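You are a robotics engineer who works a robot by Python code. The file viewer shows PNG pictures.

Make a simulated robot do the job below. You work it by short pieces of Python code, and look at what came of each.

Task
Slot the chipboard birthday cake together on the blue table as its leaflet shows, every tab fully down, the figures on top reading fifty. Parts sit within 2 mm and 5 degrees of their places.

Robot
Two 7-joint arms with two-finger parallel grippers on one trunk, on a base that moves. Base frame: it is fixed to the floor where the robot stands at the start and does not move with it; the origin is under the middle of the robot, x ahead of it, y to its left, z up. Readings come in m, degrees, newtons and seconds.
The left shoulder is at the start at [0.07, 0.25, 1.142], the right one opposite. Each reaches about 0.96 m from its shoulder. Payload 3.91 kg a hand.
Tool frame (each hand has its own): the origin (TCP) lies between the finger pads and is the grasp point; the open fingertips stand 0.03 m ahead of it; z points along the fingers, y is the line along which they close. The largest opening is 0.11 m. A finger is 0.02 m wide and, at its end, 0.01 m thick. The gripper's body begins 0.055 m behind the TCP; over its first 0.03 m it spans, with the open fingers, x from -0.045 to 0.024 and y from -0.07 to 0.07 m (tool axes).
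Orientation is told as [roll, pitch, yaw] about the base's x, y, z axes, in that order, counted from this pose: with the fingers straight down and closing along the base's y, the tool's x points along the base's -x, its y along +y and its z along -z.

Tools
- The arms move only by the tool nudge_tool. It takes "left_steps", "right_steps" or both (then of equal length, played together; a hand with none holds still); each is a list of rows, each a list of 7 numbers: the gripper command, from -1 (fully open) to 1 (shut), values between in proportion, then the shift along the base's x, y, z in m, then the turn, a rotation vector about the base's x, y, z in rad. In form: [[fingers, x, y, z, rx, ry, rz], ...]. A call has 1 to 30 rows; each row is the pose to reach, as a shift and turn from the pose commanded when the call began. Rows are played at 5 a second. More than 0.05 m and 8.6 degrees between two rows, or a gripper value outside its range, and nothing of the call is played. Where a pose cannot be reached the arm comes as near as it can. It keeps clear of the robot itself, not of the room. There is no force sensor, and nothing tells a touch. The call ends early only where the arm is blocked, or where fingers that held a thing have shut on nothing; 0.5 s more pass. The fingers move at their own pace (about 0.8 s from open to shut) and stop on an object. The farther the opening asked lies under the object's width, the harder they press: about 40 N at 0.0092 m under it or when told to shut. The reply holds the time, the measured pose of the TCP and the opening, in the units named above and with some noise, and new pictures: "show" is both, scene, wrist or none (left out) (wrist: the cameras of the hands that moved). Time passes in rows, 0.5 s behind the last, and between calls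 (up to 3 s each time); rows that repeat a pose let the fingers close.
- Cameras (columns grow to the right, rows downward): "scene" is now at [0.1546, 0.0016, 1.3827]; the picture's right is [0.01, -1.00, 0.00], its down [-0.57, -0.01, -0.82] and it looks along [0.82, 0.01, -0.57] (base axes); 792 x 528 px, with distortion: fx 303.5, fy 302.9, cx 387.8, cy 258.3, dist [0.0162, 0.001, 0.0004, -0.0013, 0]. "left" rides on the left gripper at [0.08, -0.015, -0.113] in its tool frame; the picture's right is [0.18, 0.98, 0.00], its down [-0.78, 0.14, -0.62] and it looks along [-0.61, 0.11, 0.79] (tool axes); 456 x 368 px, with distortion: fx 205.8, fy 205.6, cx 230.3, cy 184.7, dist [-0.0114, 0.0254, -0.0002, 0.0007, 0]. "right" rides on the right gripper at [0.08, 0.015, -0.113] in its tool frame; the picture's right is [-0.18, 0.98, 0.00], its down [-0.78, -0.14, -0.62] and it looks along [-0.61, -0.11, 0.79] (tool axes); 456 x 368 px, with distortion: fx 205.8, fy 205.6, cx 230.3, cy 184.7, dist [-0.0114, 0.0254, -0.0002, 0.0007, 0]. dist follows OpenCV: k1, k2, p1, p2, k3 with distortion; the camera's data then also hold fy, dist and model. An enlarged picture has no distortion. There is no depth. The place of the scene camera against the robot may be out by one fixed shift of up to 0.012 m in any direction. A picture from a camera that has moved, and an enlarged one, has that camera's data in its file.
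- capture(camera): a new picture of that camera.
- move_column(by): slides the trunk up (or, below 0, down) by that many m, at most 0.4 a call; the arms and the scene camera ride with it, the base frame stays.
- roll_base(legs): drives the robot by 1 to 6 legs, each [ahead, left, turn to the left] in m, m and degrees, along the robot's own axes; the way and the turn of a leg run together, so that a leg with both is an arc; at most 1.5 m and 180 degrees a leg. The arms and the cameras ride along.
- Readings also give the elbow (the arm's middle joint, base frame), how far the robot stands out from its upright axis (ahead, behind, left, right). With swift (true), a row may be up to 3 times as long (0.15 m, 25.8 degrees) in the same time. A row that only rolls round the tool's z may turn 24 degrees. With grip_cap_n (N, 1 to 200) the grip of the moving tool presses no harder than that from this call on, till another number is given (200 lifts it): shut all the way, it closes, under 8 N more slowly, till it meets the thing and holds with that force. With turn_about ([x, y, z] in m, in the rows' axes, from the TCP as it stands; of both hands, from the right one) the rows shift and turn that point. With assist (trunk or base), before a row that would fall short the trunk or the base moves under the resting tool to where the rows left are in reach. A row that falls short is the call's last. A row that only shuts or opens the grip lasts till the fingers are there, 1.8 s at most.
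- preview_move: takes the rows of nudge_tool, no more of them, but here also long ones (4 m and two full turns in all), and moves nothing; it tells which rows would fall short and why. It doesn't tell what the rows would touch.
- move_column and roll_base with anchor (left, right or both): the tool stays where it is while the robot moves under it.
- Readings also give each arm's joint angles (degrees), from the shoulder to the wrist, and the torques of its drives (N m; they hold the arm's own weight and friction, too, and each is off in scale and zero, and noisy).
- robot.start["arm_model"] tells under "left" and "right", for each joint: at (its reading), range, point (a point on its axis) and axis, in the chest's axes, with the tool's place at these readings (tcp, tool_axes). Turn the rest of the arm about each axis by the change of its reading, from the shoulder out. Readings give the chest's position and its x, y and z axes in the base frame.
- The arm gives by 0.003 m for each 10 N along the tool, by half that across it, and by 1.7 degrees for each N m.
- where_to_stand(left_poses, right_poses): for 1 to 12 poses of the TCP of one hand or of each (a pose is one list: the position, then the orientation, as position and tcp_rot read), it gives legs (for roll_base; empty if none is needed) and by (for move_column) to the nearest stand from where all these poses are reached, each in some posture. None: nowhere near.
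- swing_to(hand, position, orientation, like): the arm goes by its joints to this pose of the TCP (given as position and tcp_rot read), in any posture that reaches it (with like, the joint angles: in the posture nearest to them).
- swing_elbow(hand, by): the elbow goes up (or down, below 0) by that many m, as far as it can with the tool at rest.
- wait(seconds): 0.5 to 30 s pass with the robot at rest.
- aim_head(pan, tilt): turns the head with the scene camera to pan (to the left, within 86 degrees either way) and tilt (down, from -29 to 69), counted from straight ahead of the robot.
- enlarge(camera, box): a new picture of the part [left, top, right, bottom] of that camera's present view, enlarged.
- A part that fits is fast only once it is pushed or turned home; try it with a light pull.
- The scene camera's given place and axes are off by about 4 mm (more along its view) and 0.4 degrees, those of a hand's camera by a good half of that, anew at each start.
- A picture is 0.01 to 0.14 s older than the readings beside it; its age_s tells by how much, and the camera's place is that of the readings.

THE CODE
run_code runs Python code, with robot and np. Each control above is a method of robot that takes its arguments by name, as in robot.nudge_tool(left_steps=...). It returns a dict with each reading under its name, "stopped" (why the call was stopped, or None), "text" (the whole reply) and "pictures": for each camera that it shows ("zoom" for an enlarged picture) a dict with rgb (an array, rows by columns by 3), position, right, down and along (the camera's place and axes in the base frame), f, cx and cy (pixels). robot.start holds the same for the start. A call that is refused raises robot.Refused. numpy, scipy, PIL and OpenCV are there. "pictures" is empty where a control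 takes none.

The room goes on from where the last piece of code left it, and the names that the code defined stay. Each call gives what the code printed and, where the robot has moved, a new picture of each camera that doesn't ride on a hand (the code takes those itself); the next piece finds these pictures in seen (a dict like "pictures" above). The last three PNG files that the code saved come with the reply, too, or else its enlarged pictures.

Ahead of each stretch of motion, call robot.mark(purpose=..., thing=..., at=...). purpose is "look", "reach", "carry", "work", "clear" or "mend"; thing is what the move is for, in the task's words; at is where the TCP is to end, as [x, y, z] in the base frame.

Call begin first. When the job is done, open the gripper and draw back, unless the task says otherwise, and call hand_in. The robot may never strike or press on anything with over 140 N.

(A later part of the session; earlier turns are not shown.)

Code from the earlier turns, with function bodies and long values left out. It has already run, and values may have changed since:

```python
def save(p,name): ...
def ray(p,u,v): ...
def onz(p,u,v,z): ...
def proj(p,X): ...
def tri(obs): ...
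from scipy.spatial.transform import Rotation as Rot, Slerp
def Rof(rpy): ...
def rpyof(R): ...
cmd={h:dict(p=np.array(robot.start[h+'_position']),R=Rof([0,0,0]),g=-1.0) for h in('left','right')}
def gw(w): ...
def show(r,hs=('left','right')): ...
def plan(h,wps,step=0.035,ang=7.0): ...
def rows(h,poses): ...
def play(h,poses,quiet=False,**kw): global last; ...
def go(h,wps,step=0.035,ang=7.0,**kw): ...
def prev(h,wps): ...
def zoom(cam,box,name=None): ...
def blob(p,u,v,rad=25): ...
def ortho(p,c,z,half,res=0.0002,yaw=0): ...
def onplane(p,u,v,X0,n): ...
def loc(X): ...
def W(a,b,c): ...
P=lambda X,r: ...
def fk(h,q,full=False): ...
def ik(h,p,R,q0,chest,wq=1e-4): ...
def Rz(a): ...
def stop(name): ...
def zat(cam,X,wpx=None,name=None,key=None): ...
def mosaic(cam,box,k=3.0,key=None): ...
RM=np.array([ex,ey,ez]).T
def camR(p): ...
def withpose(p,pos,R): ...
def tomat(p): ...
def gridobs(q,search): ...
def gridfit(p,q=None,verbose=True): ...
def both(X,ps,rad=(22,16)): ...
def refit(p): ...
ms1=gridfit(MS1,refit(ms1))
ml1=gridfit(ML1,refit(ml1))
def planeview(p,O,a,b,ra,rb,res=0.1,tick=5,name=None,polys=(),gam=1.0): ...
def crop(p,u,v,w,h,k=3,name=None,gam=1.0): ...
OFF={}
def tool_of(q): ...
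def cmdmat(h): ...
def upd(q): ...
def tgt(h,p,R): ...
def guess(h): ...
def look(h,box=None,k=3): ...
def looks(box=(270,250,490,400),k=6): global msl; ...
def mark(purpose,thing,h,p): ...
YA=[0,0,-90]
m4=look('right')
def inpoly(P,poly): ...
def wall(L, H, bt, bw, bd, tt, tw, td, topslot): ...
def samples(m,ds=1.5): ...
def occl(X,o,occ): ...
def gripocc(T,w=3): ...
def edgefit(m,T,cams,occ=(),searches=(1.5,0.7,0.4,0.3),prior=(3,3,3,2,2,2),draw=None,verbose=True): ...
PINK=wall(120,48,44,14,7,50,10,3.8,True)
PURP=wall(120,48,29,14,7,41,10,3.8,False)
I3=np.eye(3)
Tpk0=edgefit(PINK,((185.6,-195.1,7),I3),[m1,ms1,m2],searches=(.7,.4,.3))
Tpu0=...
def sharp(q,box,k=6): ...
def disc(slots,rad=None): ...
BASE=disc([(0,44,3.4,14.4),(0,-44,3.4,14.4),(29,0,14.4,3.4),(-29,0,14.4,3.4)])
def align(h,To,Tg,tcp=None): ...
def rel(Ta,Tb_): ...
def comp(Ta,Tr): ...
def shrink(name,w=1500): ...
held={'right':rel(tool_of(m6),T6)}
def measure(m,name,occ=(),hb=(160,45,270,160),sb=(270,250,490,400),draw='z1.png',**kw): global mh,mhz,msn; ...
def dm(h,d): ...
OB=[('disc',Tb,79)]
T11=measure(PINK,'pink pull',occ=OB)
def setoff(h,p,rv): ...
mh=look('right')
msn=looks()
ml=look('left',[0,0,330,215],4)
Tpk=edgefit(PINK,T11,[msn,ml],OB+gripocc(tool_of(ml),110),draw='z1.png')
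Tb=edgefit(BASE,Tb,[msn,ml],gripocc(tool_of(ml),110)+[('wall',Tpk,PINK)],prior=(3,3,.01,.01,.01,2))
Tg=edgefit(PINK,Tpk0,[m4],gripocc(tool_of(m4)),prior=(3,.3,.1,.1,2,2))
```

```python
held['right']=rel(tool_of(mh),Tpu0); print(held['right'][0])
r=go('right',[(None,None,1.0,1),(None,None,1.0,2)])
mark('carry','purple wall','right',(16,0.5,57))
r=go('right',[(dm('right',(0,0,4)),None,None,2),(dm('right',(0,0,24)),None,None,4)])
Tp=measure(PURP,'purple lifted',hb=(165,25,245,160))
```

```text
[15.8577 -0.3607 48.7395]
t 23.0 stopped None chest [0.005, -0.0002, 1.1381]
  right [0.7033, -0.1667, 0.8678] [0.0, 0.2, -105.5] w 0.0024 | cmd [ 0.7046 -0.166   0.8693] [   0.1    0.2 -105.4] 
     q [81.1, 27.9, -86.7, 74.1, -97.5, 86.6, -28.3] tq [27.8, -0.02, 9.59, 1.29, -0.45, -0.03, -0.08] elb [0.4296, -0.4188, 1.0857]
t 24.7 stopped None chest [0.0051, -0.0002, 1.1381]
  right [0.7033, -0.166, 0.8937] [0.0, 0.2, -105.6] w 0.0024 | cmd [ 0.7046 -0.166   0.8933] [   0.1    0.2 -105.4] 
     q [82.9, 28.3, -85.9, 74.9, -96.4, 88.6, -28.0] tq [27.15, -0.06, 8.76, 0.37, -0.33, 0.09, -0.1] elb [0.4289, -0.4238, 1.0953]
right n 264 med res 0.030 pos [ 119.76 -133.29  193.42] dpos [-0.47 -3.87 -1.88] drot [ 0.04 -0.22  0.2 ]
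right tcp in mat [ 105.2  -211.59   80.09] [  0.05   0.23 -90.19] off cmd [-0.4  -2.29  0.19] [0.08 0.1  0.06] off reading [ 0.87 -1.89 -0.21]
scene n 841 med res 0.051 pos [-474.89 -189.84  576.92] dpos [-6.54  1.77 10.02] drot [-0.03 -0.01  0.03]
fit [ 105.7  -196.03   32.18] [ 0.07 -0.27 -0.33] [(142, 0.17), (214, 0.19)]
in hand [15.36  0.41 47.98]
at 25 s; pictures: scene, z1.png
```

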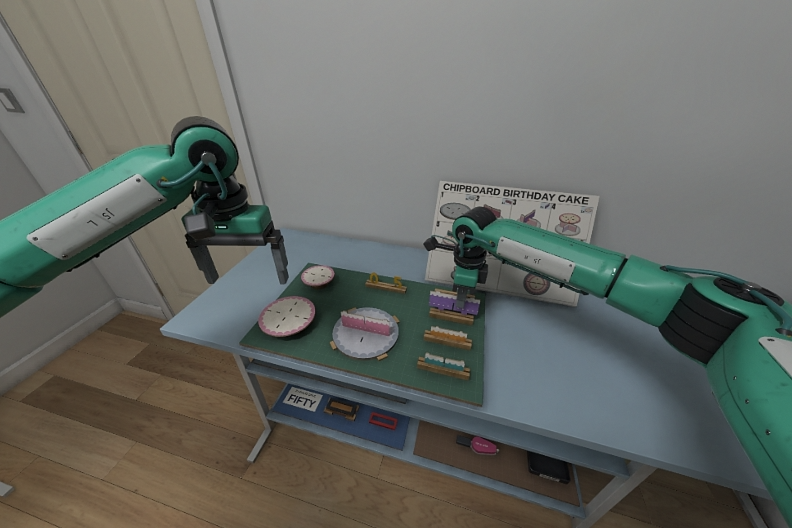

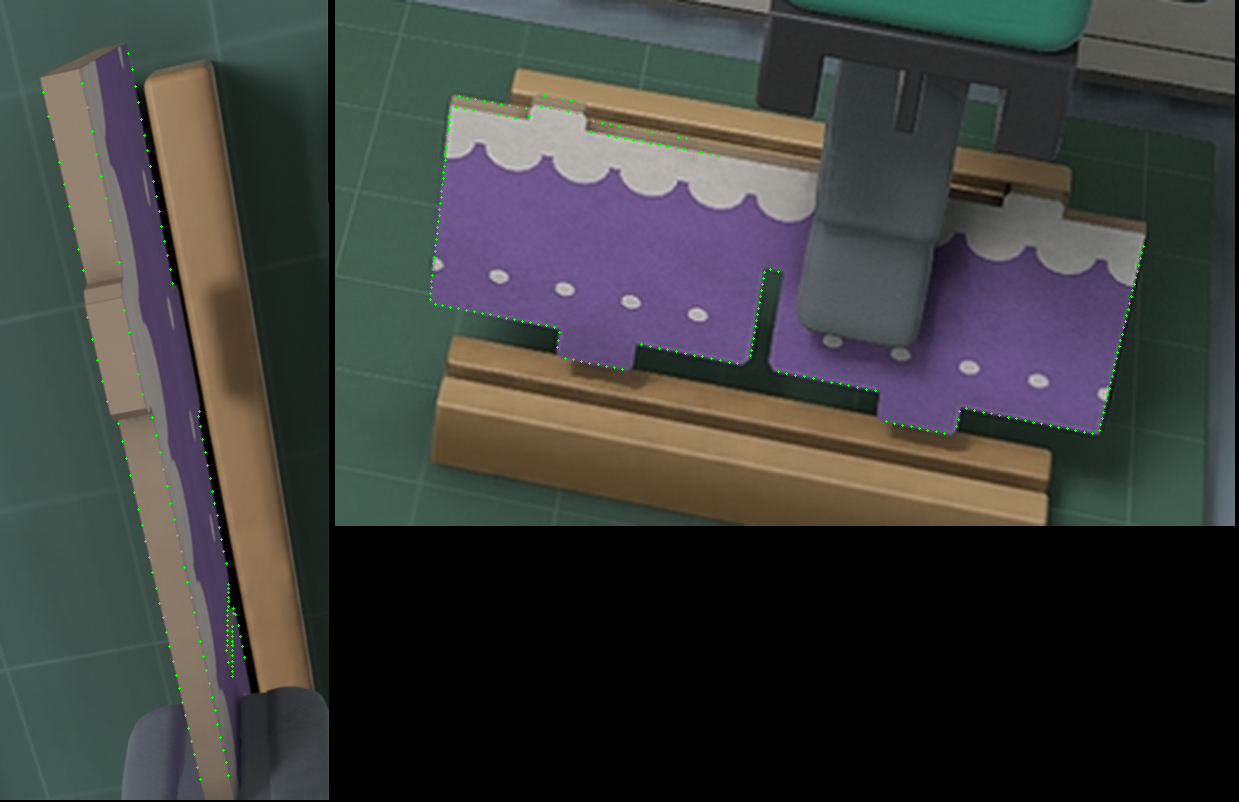

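```python
from scipy.interpolate import PchipInterpolator
def flow(h,pts,R1,n,turn=(0,1),g1=None,grange=(0,1)):
    """smooth path through base-frame points, eased at both ends"""
    P=np.array([cmd[h]['p']]+list(pts)); s_=np.r_[0,np.cumsum(np.linalg.norm(np.diff(P,axis=0),axis=1))]; sp=PchipInterpolator(s_/s_[-1],P)
    rv=Rot.from_matrix(R1@cmd[h]['R'].T).as_rotvec(); g0=cmd[h]['g']; g1=g0 if g1 is None else g1; out=[]
    for i in range(1,n+1):
        a=i/n; e=0.35*a+0.65*(3*a*a-2*a**3); b=np.clip((a-turn[0])/(turn[1]-turn[0]),0,1); c=np.clip((a-grange[0])/(grange[1]-grange[0]),0,1)
        out.append((sp(e),Rot.from_rotvec(rv*b).as_matrix()@cmd[h]['R'],g0+(g1-g0)*c))
    return out
def toolfor(h,Tg): R=np.array(Tg[1])@held[h][1].T; return np.array(Tg[0],float)-R@held[h][0],R
def bp(h,p): return tgt(h,p,YA)[0]
setoff('right',(-0.3,-1.2,0.6),(0,0,0.1))
pe,Re=tgt('right',*toolfor('right',((0.15,0.6,63),Rz(90))))
ps=flow('right',[bp('right',(100,-200,120)),bp('right',(60,-105,140)),bp('right',(19,-8,132)),pe],Re,15,turn=(0.1,0.9))
r=play('right',ps)
OP=OB+[('wall',Tpk,PINK)]
Tp=measure(PURP,'purple hover',occ=OP,hb=(130,25,330,160))
Tpk=edgefit(PINK,Tpk,[mhz,msn],OB+gripocc(tool_of(mh))+[('wall',Tp,PURP)]); save(mh,'z2.png')
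```

```text
t 28.1 stopped None chest [0.005, 0.0016, 1.1381]
  right [0.673, 0.061, 0.9244] [-0.3, 0.3, -15.2] w 0.0024 | cmd [0.6734 0.0611 0.9237] [ -0.2   0.2 -15.2] 
     q [86.5, 3.2, -87.4, 63.9, -94.1, 90.8, -104.2] tq [28.77, -0.74, 8.49, 0.37, -0.25, -0.01, -0.01] elb [0.4687, -0.2537, 1.1145]
right n 502 med res 0.053 pos [-61.66  14.31 224.58] dpos [ 1.27 -1.43 -1.32] drot [0.05 0.06 0.17]
right tcp in mat [ 16.19  -0.72 111.  ] [-0.42  0.5   0.14] off cmd [ 0.24 -2.33  0.67] [-0.19  0.34  0.11] off reading [ 0.62 -2.14  0.  ]
scene n 816 med res 0.046 pos [-475.   -188.47  576.9 ] dpos [-6.55  2.03 10.  ] drot [-0.04 -0.01  0.02]
fit [ 0.57 -0.78 63.04] [ 0.09  0.36 89.96] [(148, 0.29), (222, 0.1)]
in hand [15.21  0.33 48.1 ]
fit [0.19 0.7  8.02] [0.03 0.17 0.04] [(284, 0.17), (223, 0.16)]
at 28 s; pictures: scene, z1.png, z2.png
```

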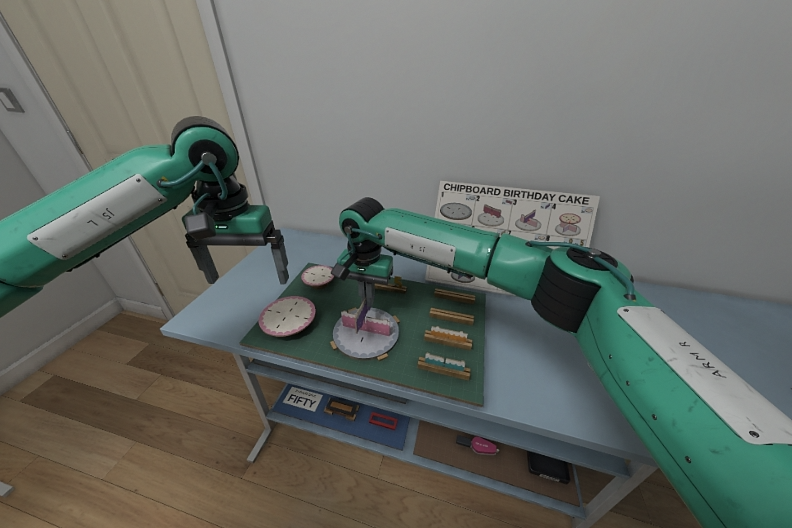

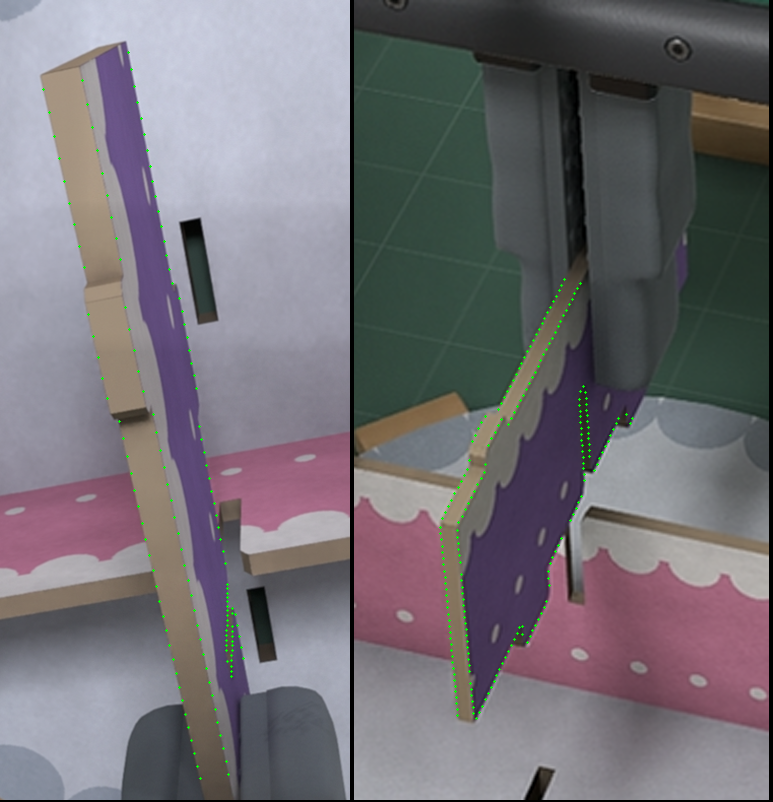

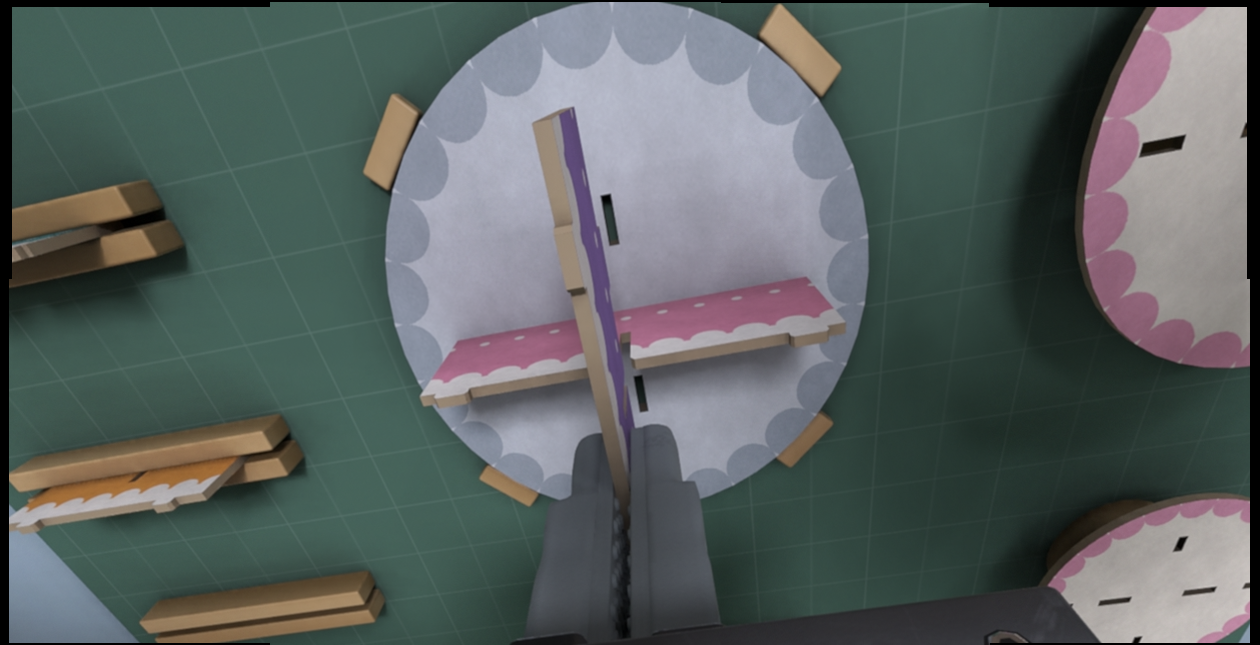

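```python
mark('work','purple wall','right',(15.6,0.6,56))
a=align('right',Tp,((0.25,0.7,58),Rz(90))); b=align('right',Tp,((0.25,0.7,35),Rz(90)))
r=go('right',[(*a,None,2),(*b,None,4)])
Tp=measure(PURP,'purple 35',occ=OP,hb=(130,25,330,160))
Tpk=edgefit(PINK,Tpk,[mhz,msn],OB+gripocc(tool_of(mh))+[('wall',Tp,PURP)])
```

```text
t 29.7 stopped None chest [0.0049, 0.0017, 1.1381]
  right [0.6716, 0.0627, 0.8959] [0.3, -0.1, -15.3] w 0.0024 | cmd [0.6733 0.0623 0.8957] [  0.1   0.1 -15.1] 
     q [84.4, 3.2, -88.5, 63.8, -95.6, 88.1, -104.1] tq [28.46, -1.46, 7.59, 0.74, -0.15, 0.11, -0.08] elb [0.4711, -0.2521, 1.1002]
right n 407 med res 0.046 pos [-63.33  15.56 196.16] dpos [ 1.73 -2.3  -0.04] drot [0.13 0.13 0.06]
right tcp in mat [15.04  1.65 82.79] [0.19 0.23 0.08] off cmd [-0.52 -1.15  0.47] [0.06 0.16 0.01] off reading [ 1.26 -1.04  0.29]
scene n 768 med res 0.049 pos [-475.01 -188.66  576.88] dpos [-6.54  1.75  9.98] drot [-0.03 -0.01  0.02]
fit [-0.25  2.09 34.66] [-0.19 -0.26 89.88] [(131, 0.28), (204, 0.11)]
in hand [15.09  0.3  48.2 ]
fit [0.19 0.71 8.1 ] [-0.03 -0.78  0.02] [(263, 0.19), (225, 0.19)]
at 30 s; pictures: scene, z1.png
```

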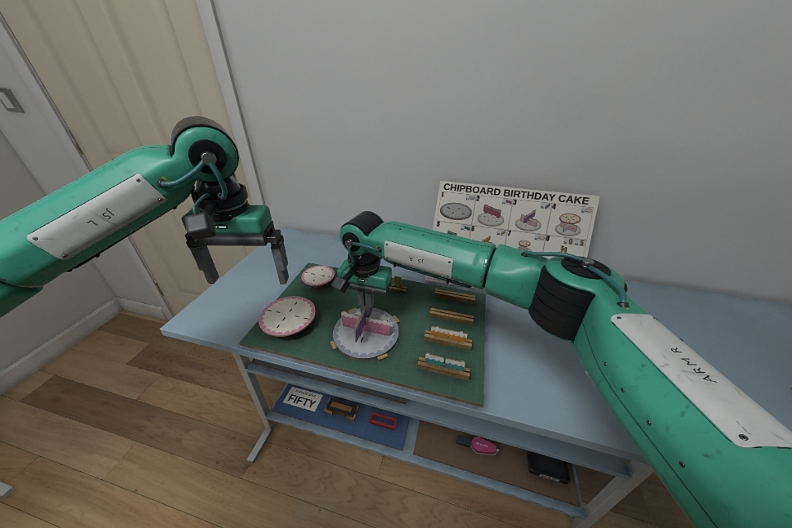

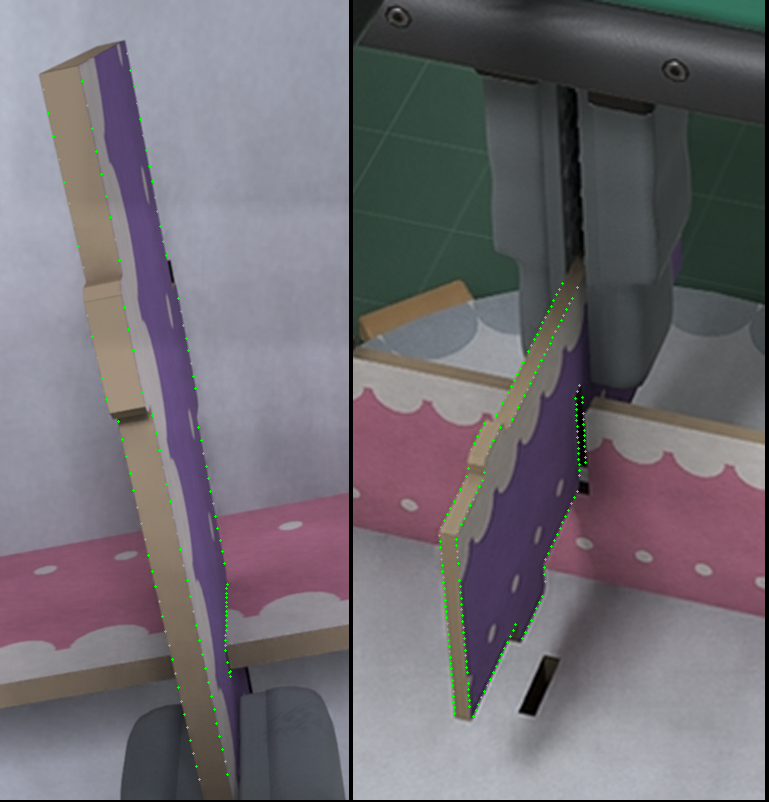

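```python
a=align('right',Tp,((0.15,0.6,33),Rz(90))); b=align('right',Tp,((0.15,0.6,28.5),Rz(90)))
r=go('right',[(*a,None,2),(*b,None,2)])
Tp=measure(PURP,'purple 28',occ=OP,hb=(130,25,330,160))
Tpk=edgefit(PINK,Tpk,[mhz,msn],OB+gripocc(tool_of(mh))+[('wall',Tp,PURP)])
```

```text
t 30.8 stopped None chest [0.0049, 0.0016, 1.1381]
  right [0.6727, 0.0601, 0.8901] [-0.1, 0.3, -15.0] w 0.0024 | cmd [0.6736 0.061  0.8895] [ -0.1   0.3 -15. ] 
     q [84.0, 3.1, -88.8, 63.3, -95.7, 88.1, -104.8] tq [27.48, -0.17, 8.66, 0.79, -0.29, 0.08, -0.02] elb [0.4713, -0.2497, 1.0986]
right n 389 med res 0.043 pos [-61.69  14.69 190.87] dpos [ 2.64 -2.01 -0.23] drot [0.14 0.19 0.1 ]
right tcp in mat [16.25  0.33 77.28] [-0.23  0.48  0.36] off cmd [ 0.14 -1.23  1.16] [-0.1   0.21  0.18] off reading [ 0.74 -0.14  0.58]
scene n 767 med res 0.046 pos [-475.05 -188.72  576.94] dpos [-6.54  1.9  10.04] drot [-0.03 -0.01  0.02]
fit [ 0.71  0.35 29.15] [ 0.04  0.16 90.19] [(130, 0.42), (178, 0.08)]
in hand [15.14  0.31 48.26]
fit [0.2  0.54 8.1 ] [0.02 0.63 0.06] [(279, 0.18), (223, 0.27)]
at 31 s; pictures: scene, z1.png
```

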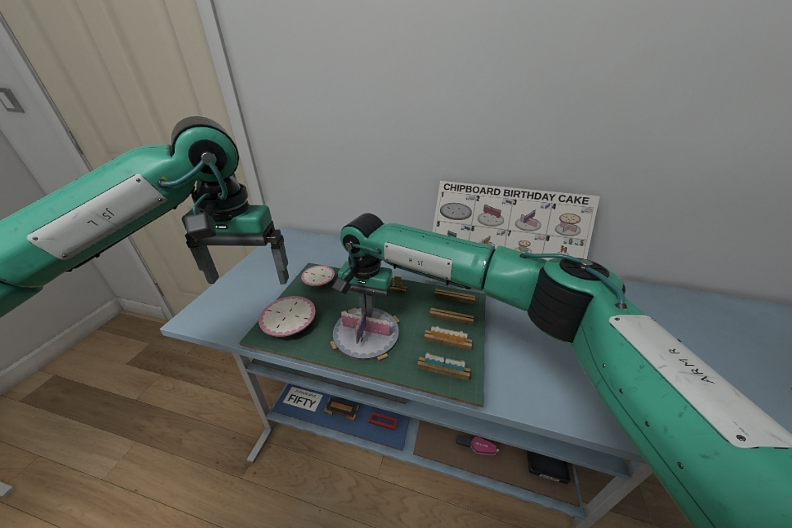

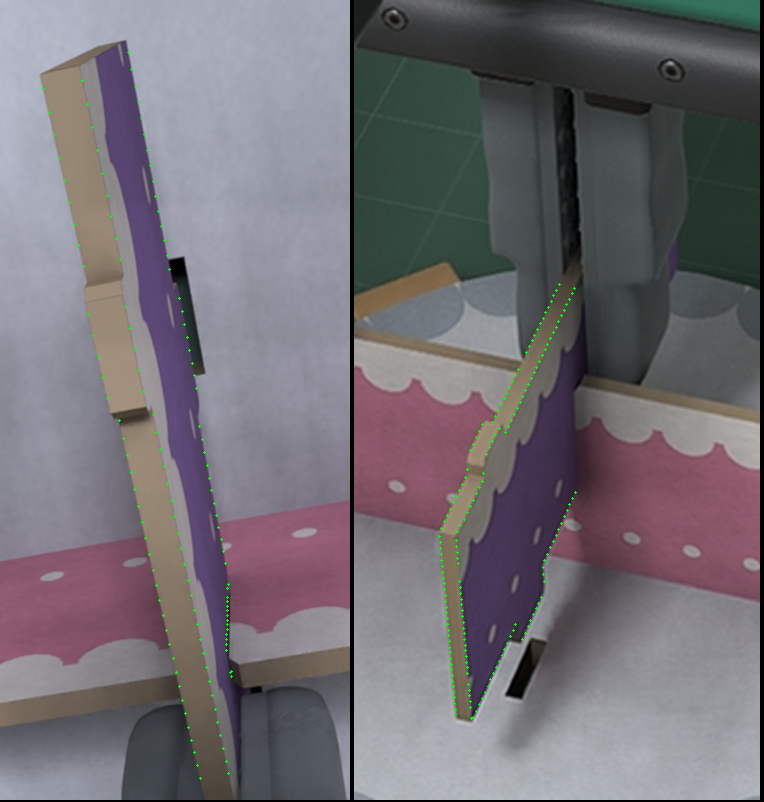

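```python
b=align('right',Tp,((0.25,0.45,12.5),Rz(90.03)))
r=go('right',[(*b,None,5)])
Tp=measure(PURP,'purple 12',occ=OP,hb=(130,25,330,160))
Tpk=edgefit(PINK,Tpk,[mhz,msn],OB+gripocc(tool_of(mh))+[('wall',Tp,PURP)])
```

```text
t 32.3 stopped None chest [0.0049, 0.0017, 1.1381]
  right [0.6726, 0.0611, 0.8728] [-0.2, 0.3, -15.0] w 0.0024 | cmd [0.6731 0.0611 0.8729] [  0.    0.2 -15.2] 
     q [82.8, 3.0, -89.5, 62.9, -96.4, 86.9, -104.9] tq [27.42, -2.03, 8.5, 0.33, -0.16, 0.14, -0.05] elb [0.4665, -0.2522, 1.0893]
right n 311 med res 0.047 pos [-62.43  14.   173.45] dpos [ 1.62 -1.65 -0.25] drot [0.08 0.09 0.17]
right tcp in mat [15.59 -0.39 59.91] [-0.23  0.44  0.35] off cmd [-0.03 -1.88  0.43] [-0.26  0.22  0.31] off reading [ 0.43 -1.8   0.51]
scene n 732 med res 0.053 pos [-475.12 -188.58  576.93] dpos [-6.55  1.85 10.13] drot [-0.03 -0.01  0.02]
fit [ 0.11 -0.34 11.85] [ 0.08  0.14 90.15] [(119, 0.35), (184, 0.09)]
in hand [15.11  0.33 48.18]
fit [-0.11 -0.31  8.08] [0.01 0.16 0.12] [(224, 0.18), (237, 0.25)]
at 32 s; pictures: scene, z1.png
```

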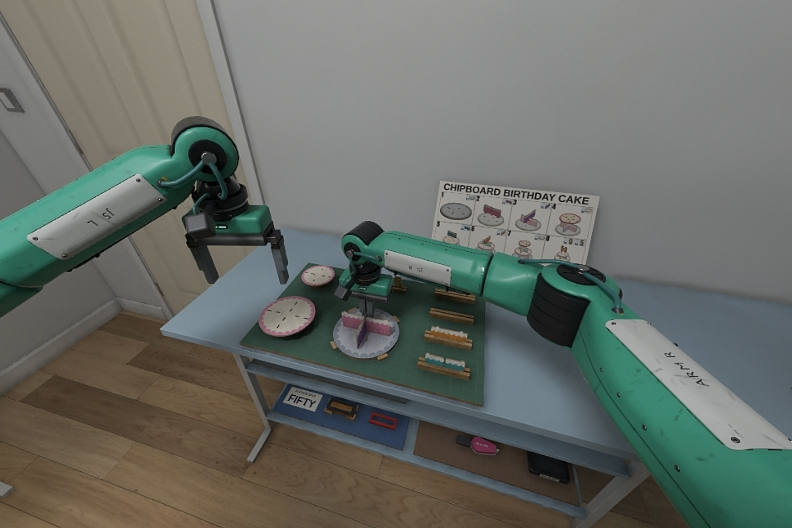

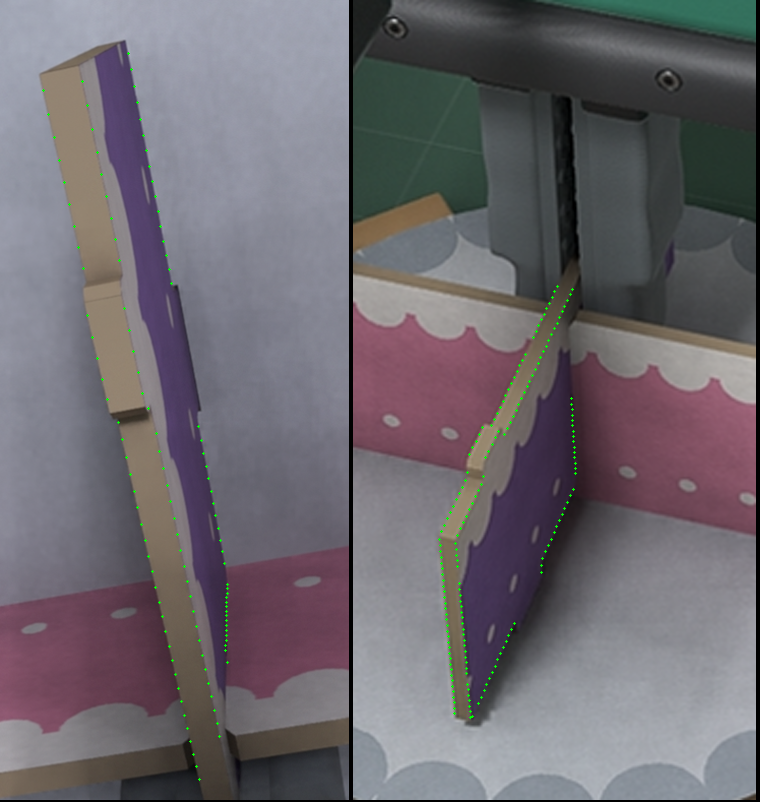

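```python
r=go('right',[(dm('right',(0,0.2,-8)),None,None,3),(None,None,None,1),(dm('right',(0,0.2,-3.0)),None,None,2)])
Tp=measure(PURP,'purple home',occ=OP,hb=(130,25,330,160))
Tpk=edgefit(PINK,Tpk,[mhz,msn],OB+gripocc(tool_of(mh))+[('wall',Tp,PURP)])
Tpu=Tp
BIG=disc([(0,50,3.4,10.4),(0,-50,3.4,10.4),(41,0,10.4,3.4),(-41,0,10.4,3.4),(0,26,3.4,10.4),(0,-26,3.4,10.4),(16,0,10.4,3.4),(-16,0,10.4,3.4)])
Td0=edgefit(BIG,((-24.4,195.2,34),I3),[ms1,ml1])
planeview(ml1,Td0[0],(0,1,0),(1,0,0),(72,-72),(72,-72),name='z2.png',res=0.125);
save(mh,'z3.png')
```

```text
t 33.6 stopped None chest [0.0048, 0.0016, 1.1379]
  right [0.6722, 0.0626, 0.8707] [-0.2, 0.3, -14.9] w 0.0024 | cmd [0.6731 0.0613 0.8699] [  0.    0.2 -15.2] 
     q [82.6, 2.7, -89.7, 62.6, -96.5, 86.7, -105.0] tq [29.18, -1.35, 8.7, 0.87, -0.1, 0.05, -0.09] elb [0.4691, -0.252, 1.0868]
right n 293 med res 0.045 pos [-62.54  15.18 169.58] dpos [ 1.75 -2.16 -0.72] drot [0.08 0.12 0.2 ]
right tcp in mat [15.57  0.71 56.11] [-0.32  0.4   0.42] off cmd [-0.05 -0.98 -0.37] [-0.35  0.18  0.39] off reading [ 1.19 -2.04 -1.19]
scene n 725 med res 0.053 pos [-475.32 -188.81  576.83] dpos [-6.69  1.74 10.13] drot [-0.03 -0.02  0.02]
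fit [0.09 0.63 8.09] [-0.    0.28 90.29] [(120, 0.3), (182, 0.08)]
in hand [15.15  0.3  48.13]
fit [0.17 0.67 8.1 ] [-0.    0.18  0.32] [(207, 0.19), (234, 0.22)]
fit [-24.28 195.25  33.87] [-0.05  0.06 -0.03] [(208, 0.18), (208, 0.42)]
at 34 s; pictures: scene, z1.png, z2.png, z3.png
```

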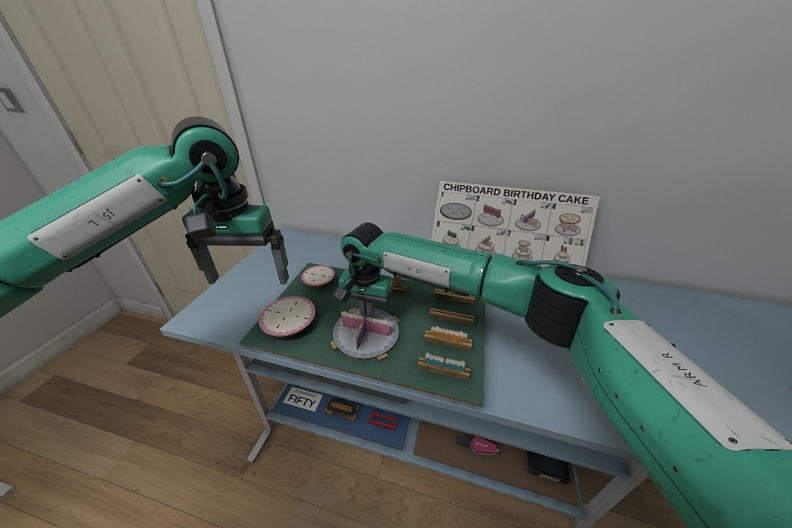

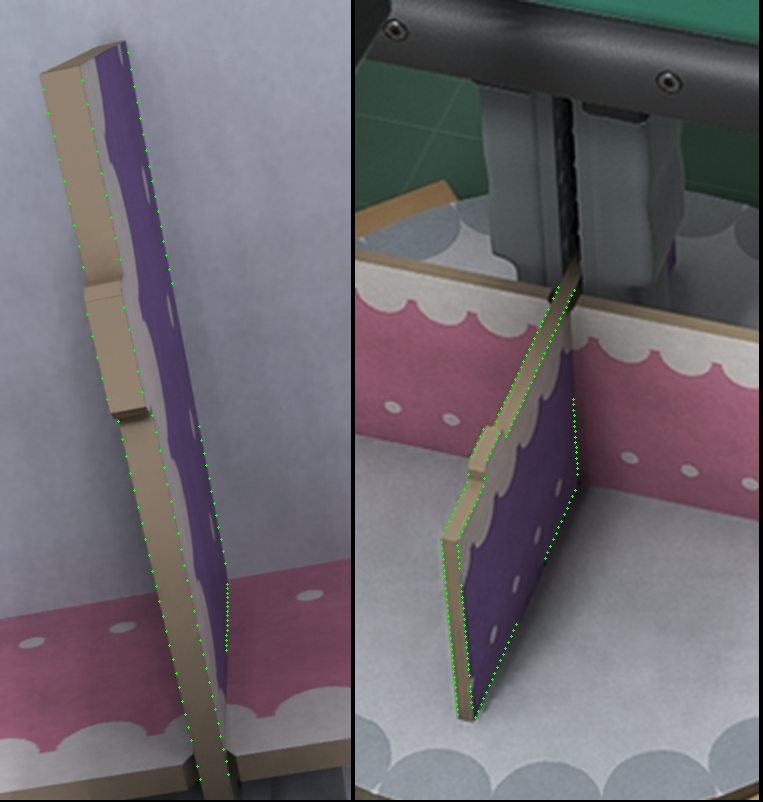

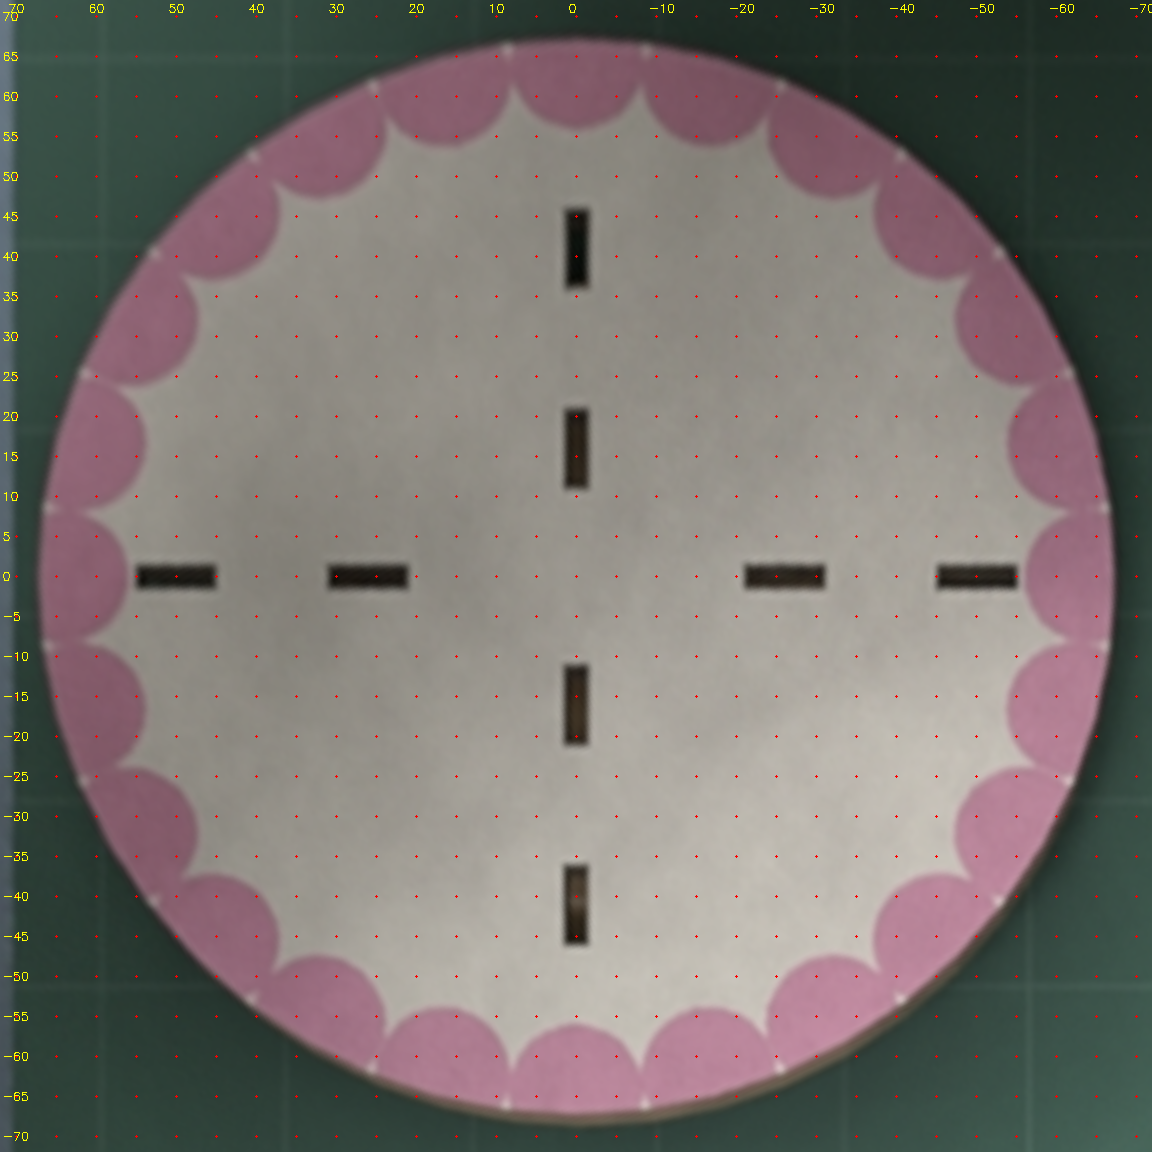

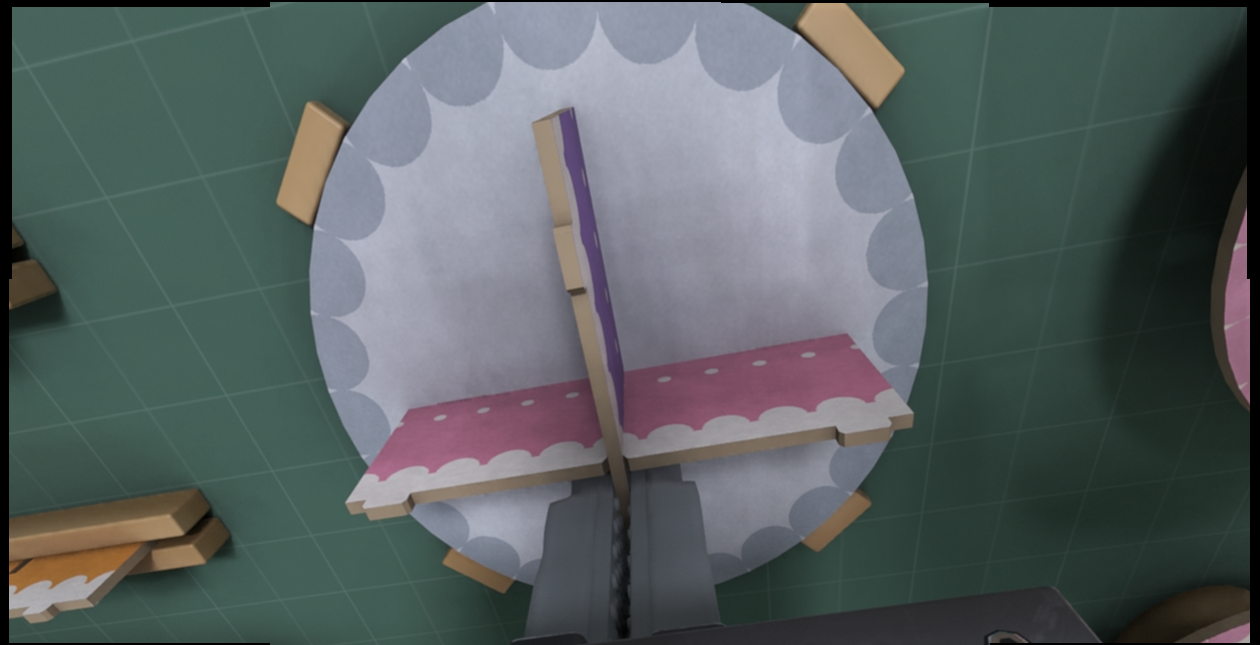

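```python
mark('clear','purple wall','right',(-20,-125,170))
r=go('right',[(None,None,gw(0.02),1),(dm('right',(1,0,15)),None,None,1),(dm('right',(1,0,50)),None,None,1),(bp('right',(10,-20,138)),None,None,1),(bp('right',(-15,-110,168)),None,None,3),(bp('right',(-20,-125,170)),None,None,1)])
stop('right parked'); mr=look('right',[150,0,456,200],6); msn=looks((235,250,490,400)); ml=look('left',[0,0,330,215],4)
oc=OB+gripocc(tool_of(ml),110)+gripocc(tool_of(mr),20)
Tpu=edgefit(PURP,Tpu,[mr,msn,ml],oc+[('wall',Tpk,PINK)]); Tpk=edgefit(PINK,Tpk,[mr,msn,ml],oc+[('wall',Tpu,PURP)])
save(mr,'z1.png'); shrink('z1.png',1200)
planeview(msn,(-24.3,195.2,0),(0,1,0),(1,0,0),(80,-80),(50,-110),name='z2.png',res=0.16,gam=0.5);
save(ml,'z3.png')
RHm=np.array([[0,-1,0],[0,0,-1],[1,0,0.]]).T; RL=Rz(-20)@RHm; ad=RL[:,2]; lat=-RL[:,0]
def lp_(c,r_,z): return np.array([c[0],c[1],z])-ad*r_+lat*3
cD=Td0[0]; cB=np.array([0.1,0.6])
prev('left',[(*tgt('left',p,RL),None) for p in [lp_(cD,125,110),lp_(cD,112,32),lp_(cD,76,32),lp_(cD,76,85),lp_(cB,76,85),lp_(cB,76,58),lp_(cB,115,58),lp_(cB,125,120)]]);
```

```text
t 35.9 stopped None chest [0.0033, 0.0018, 1.1391]
  right [0.6046, -0.0514, 0.9859] [-0.2, 0.3, -14.9] w 0.0201 | cmd [ 0.6058 -0.0507  0.9838] [  0.    0.2 -15.2] 
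     q [90.1, 22.8, -84.3, 91.2, -89.7, 95.8, -96.6] tq [25.39, -0.42, 9.25, -0.29, -0.05, 0.19, -0.14] elb [0.4457, -0.3843, 1.1439]
right n 562 med res 0.043 pos [ -98.75 -111.97  286.  ] dpos [ 2.29 -2.13  0.4 ] drot [0.11 0.02 0.14]
right tcp in mat [ -20.45 -126.14  172.62] [-0.2   0.31  0.47] off cmd [-0.5  -2.11  2.25] [-0.23  0.09  0.44] off reading [ 0.52 -1.15  0.12]
scene n 875 med res 0.051 pos [-475.23 -190.2   576.8 ] dpos [-6.58  1.08  9.9 ] drot [ 0.01 -0.02  0.04]
left n 594 med res 0.064 pos [-219.02  120.11  386.92] dpos [0.67 1.47 0.02] drot [-0.09  0.23 -0.21]
left tcp in mat [-145.75  155.5   273.9 ] [-0.02  0.01 15.19] off cmd [ 1.49  4.13 -0.3 ] [-0.02  0.   -0.01] off reading [0.02 3.42 0.9 ]
fit [0.05 0.54 7.94] [ 0.09  0.05 90.28] [(305, 0.11), (288, 0.08), (215, 0.1)]
fit [0.17 0.55 7.96] [0.09 0.12 0.39] [(293, 0.14), (229, 0.08), (191, 0.12)]
every row is in reach
at 36 s; pictures: scene, z1.png, z2.png, z3.png
```

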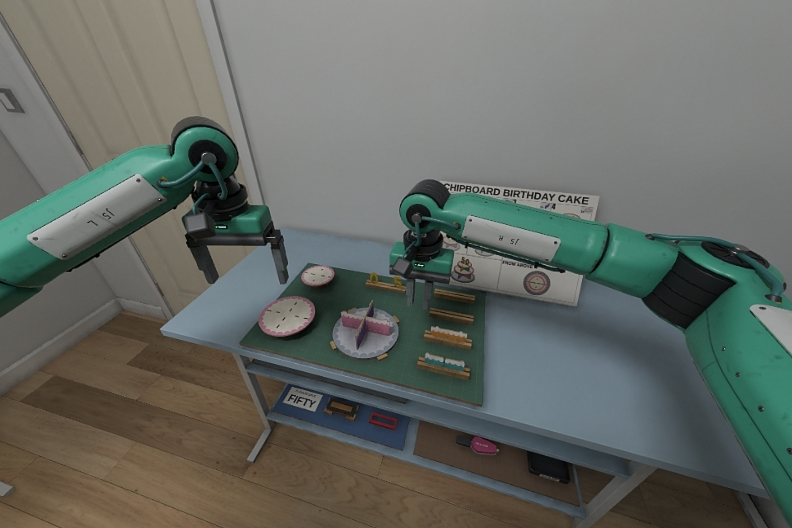

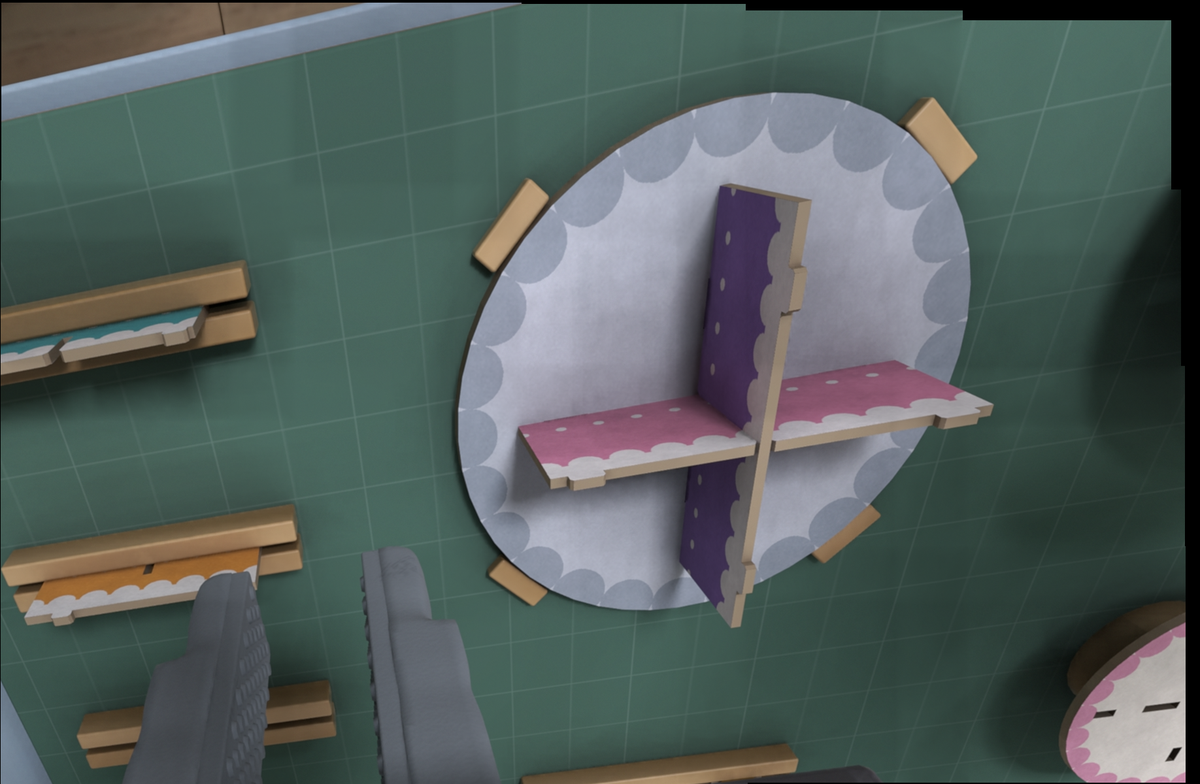

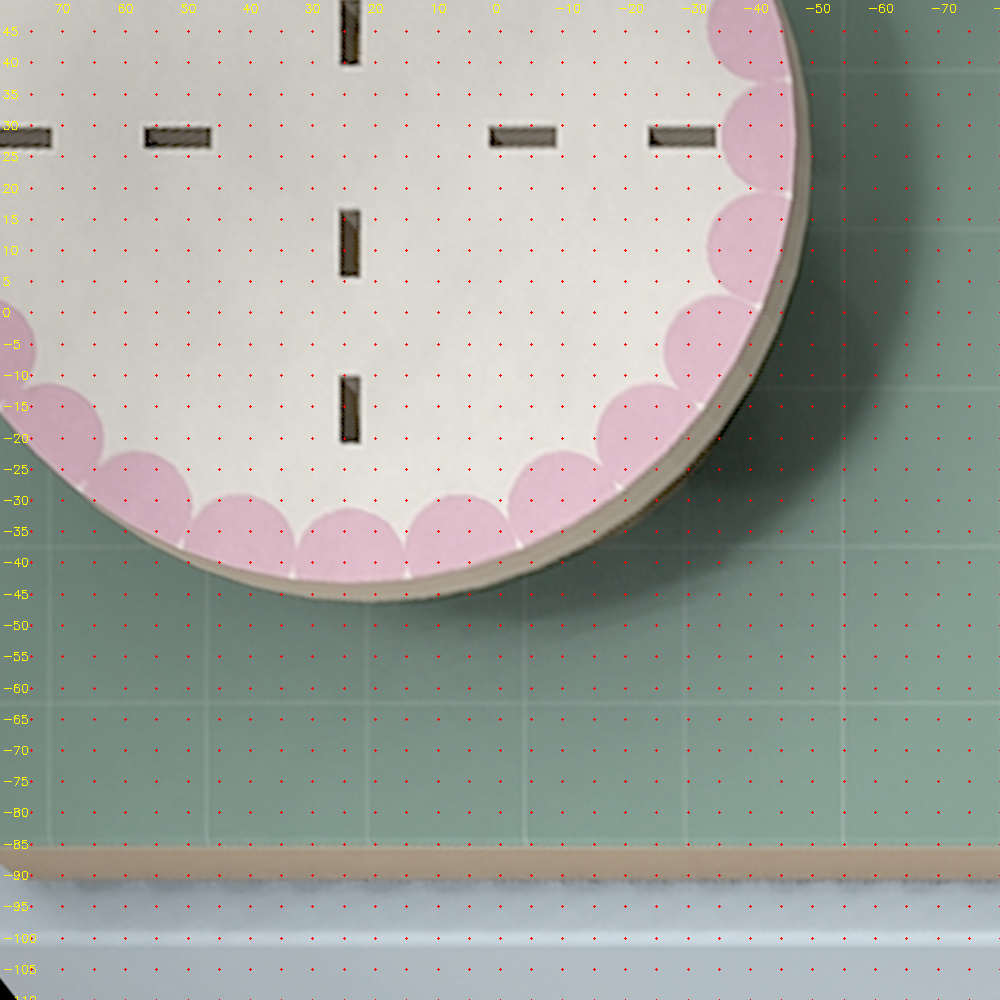

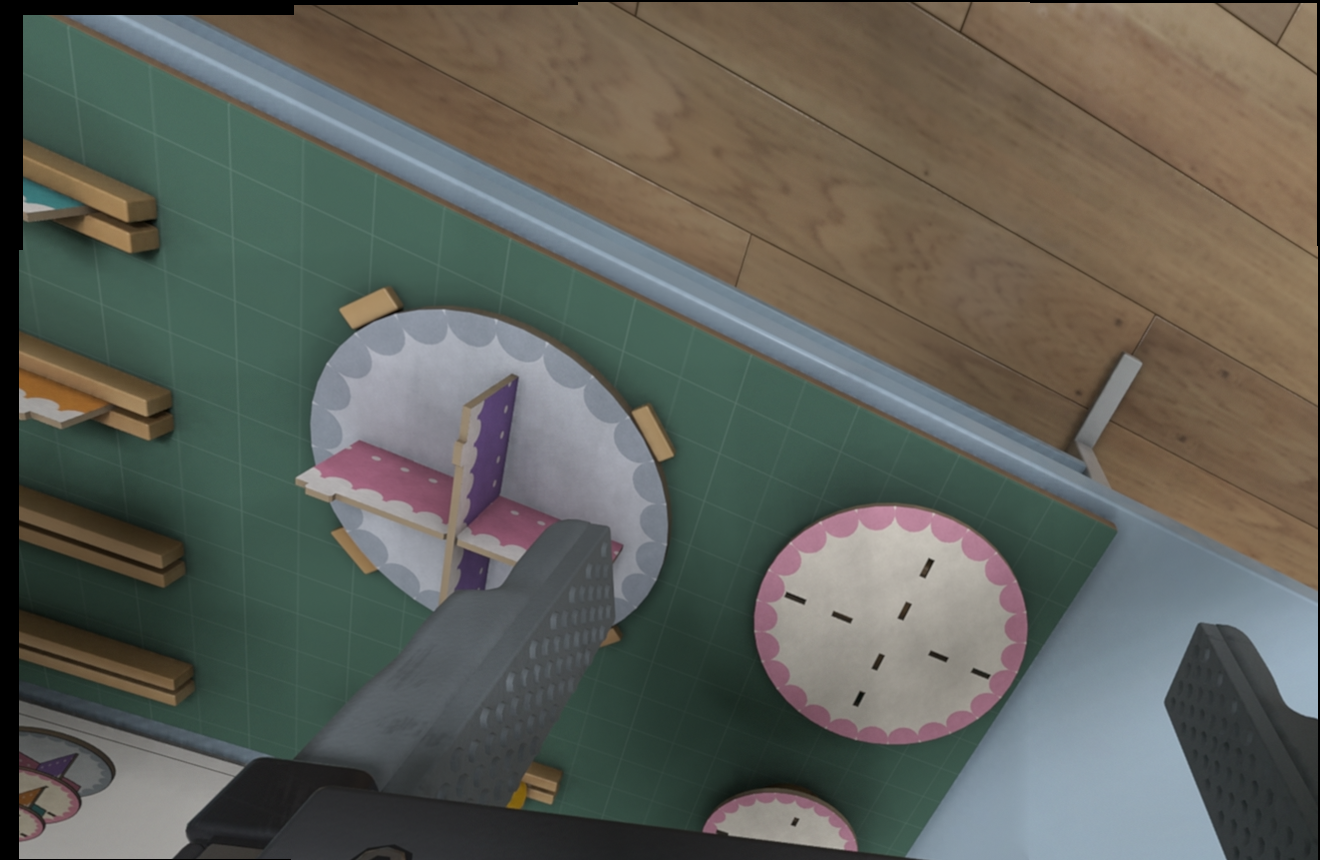

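```python
crop(ml1,600,600,300,200,3,'z1.png',0.7);crop(ml1,1215,700,200,200,3,'z2.png',0.7); save(ml1,'z3.png')
Rt=RM.T@cmd['left']['R']
D=np.array([Rt.T@ray(ml1,*q)[1] for q in [(609,526),(1200,624)]]); D/=np.hypot(D[:,0],D[:,2])[:,None]; print(D, D*112.4/(D[1,1]-D[0,1]))
scr=[blob(ml1,*q,22) for q in [(380,868),(641,896),(1213,963)]]
D=np.array([Rt.T@ray(ml1,*q)[1] for q in scr]); D/=np.hypot(D[:,0],D[:,2])[:,None]; print(scr,D,(D[1]+D[2])/2,D[2]-D[1])
```

```text
[[-0.4402 -0.2858  0.8979]
 [-0.442   0.4303  0.897 ]] [[-69.0938 -44.8602 140.9206]
 [-69.3666  67.5398 140.7865]]
[(np.float64(377.7835041505589), np.float64(863.2492208337079)), (np.float64(639.9408141621798), np.float64(893.7068118779573)), (np.float64(1214.54138827023), np.float64(965.1204652313784))] [[-0.7663 -0.479   0.6425]
 [-0.7661 -0.1927  0.6427]
 [-0.7694  0.5074  0.6388]] [-0.7678  0.1573  0.6407] [-0.0033  0.7    -0.0039]
at 36 s; pictures: z1.png, z2.png, z3.png
```

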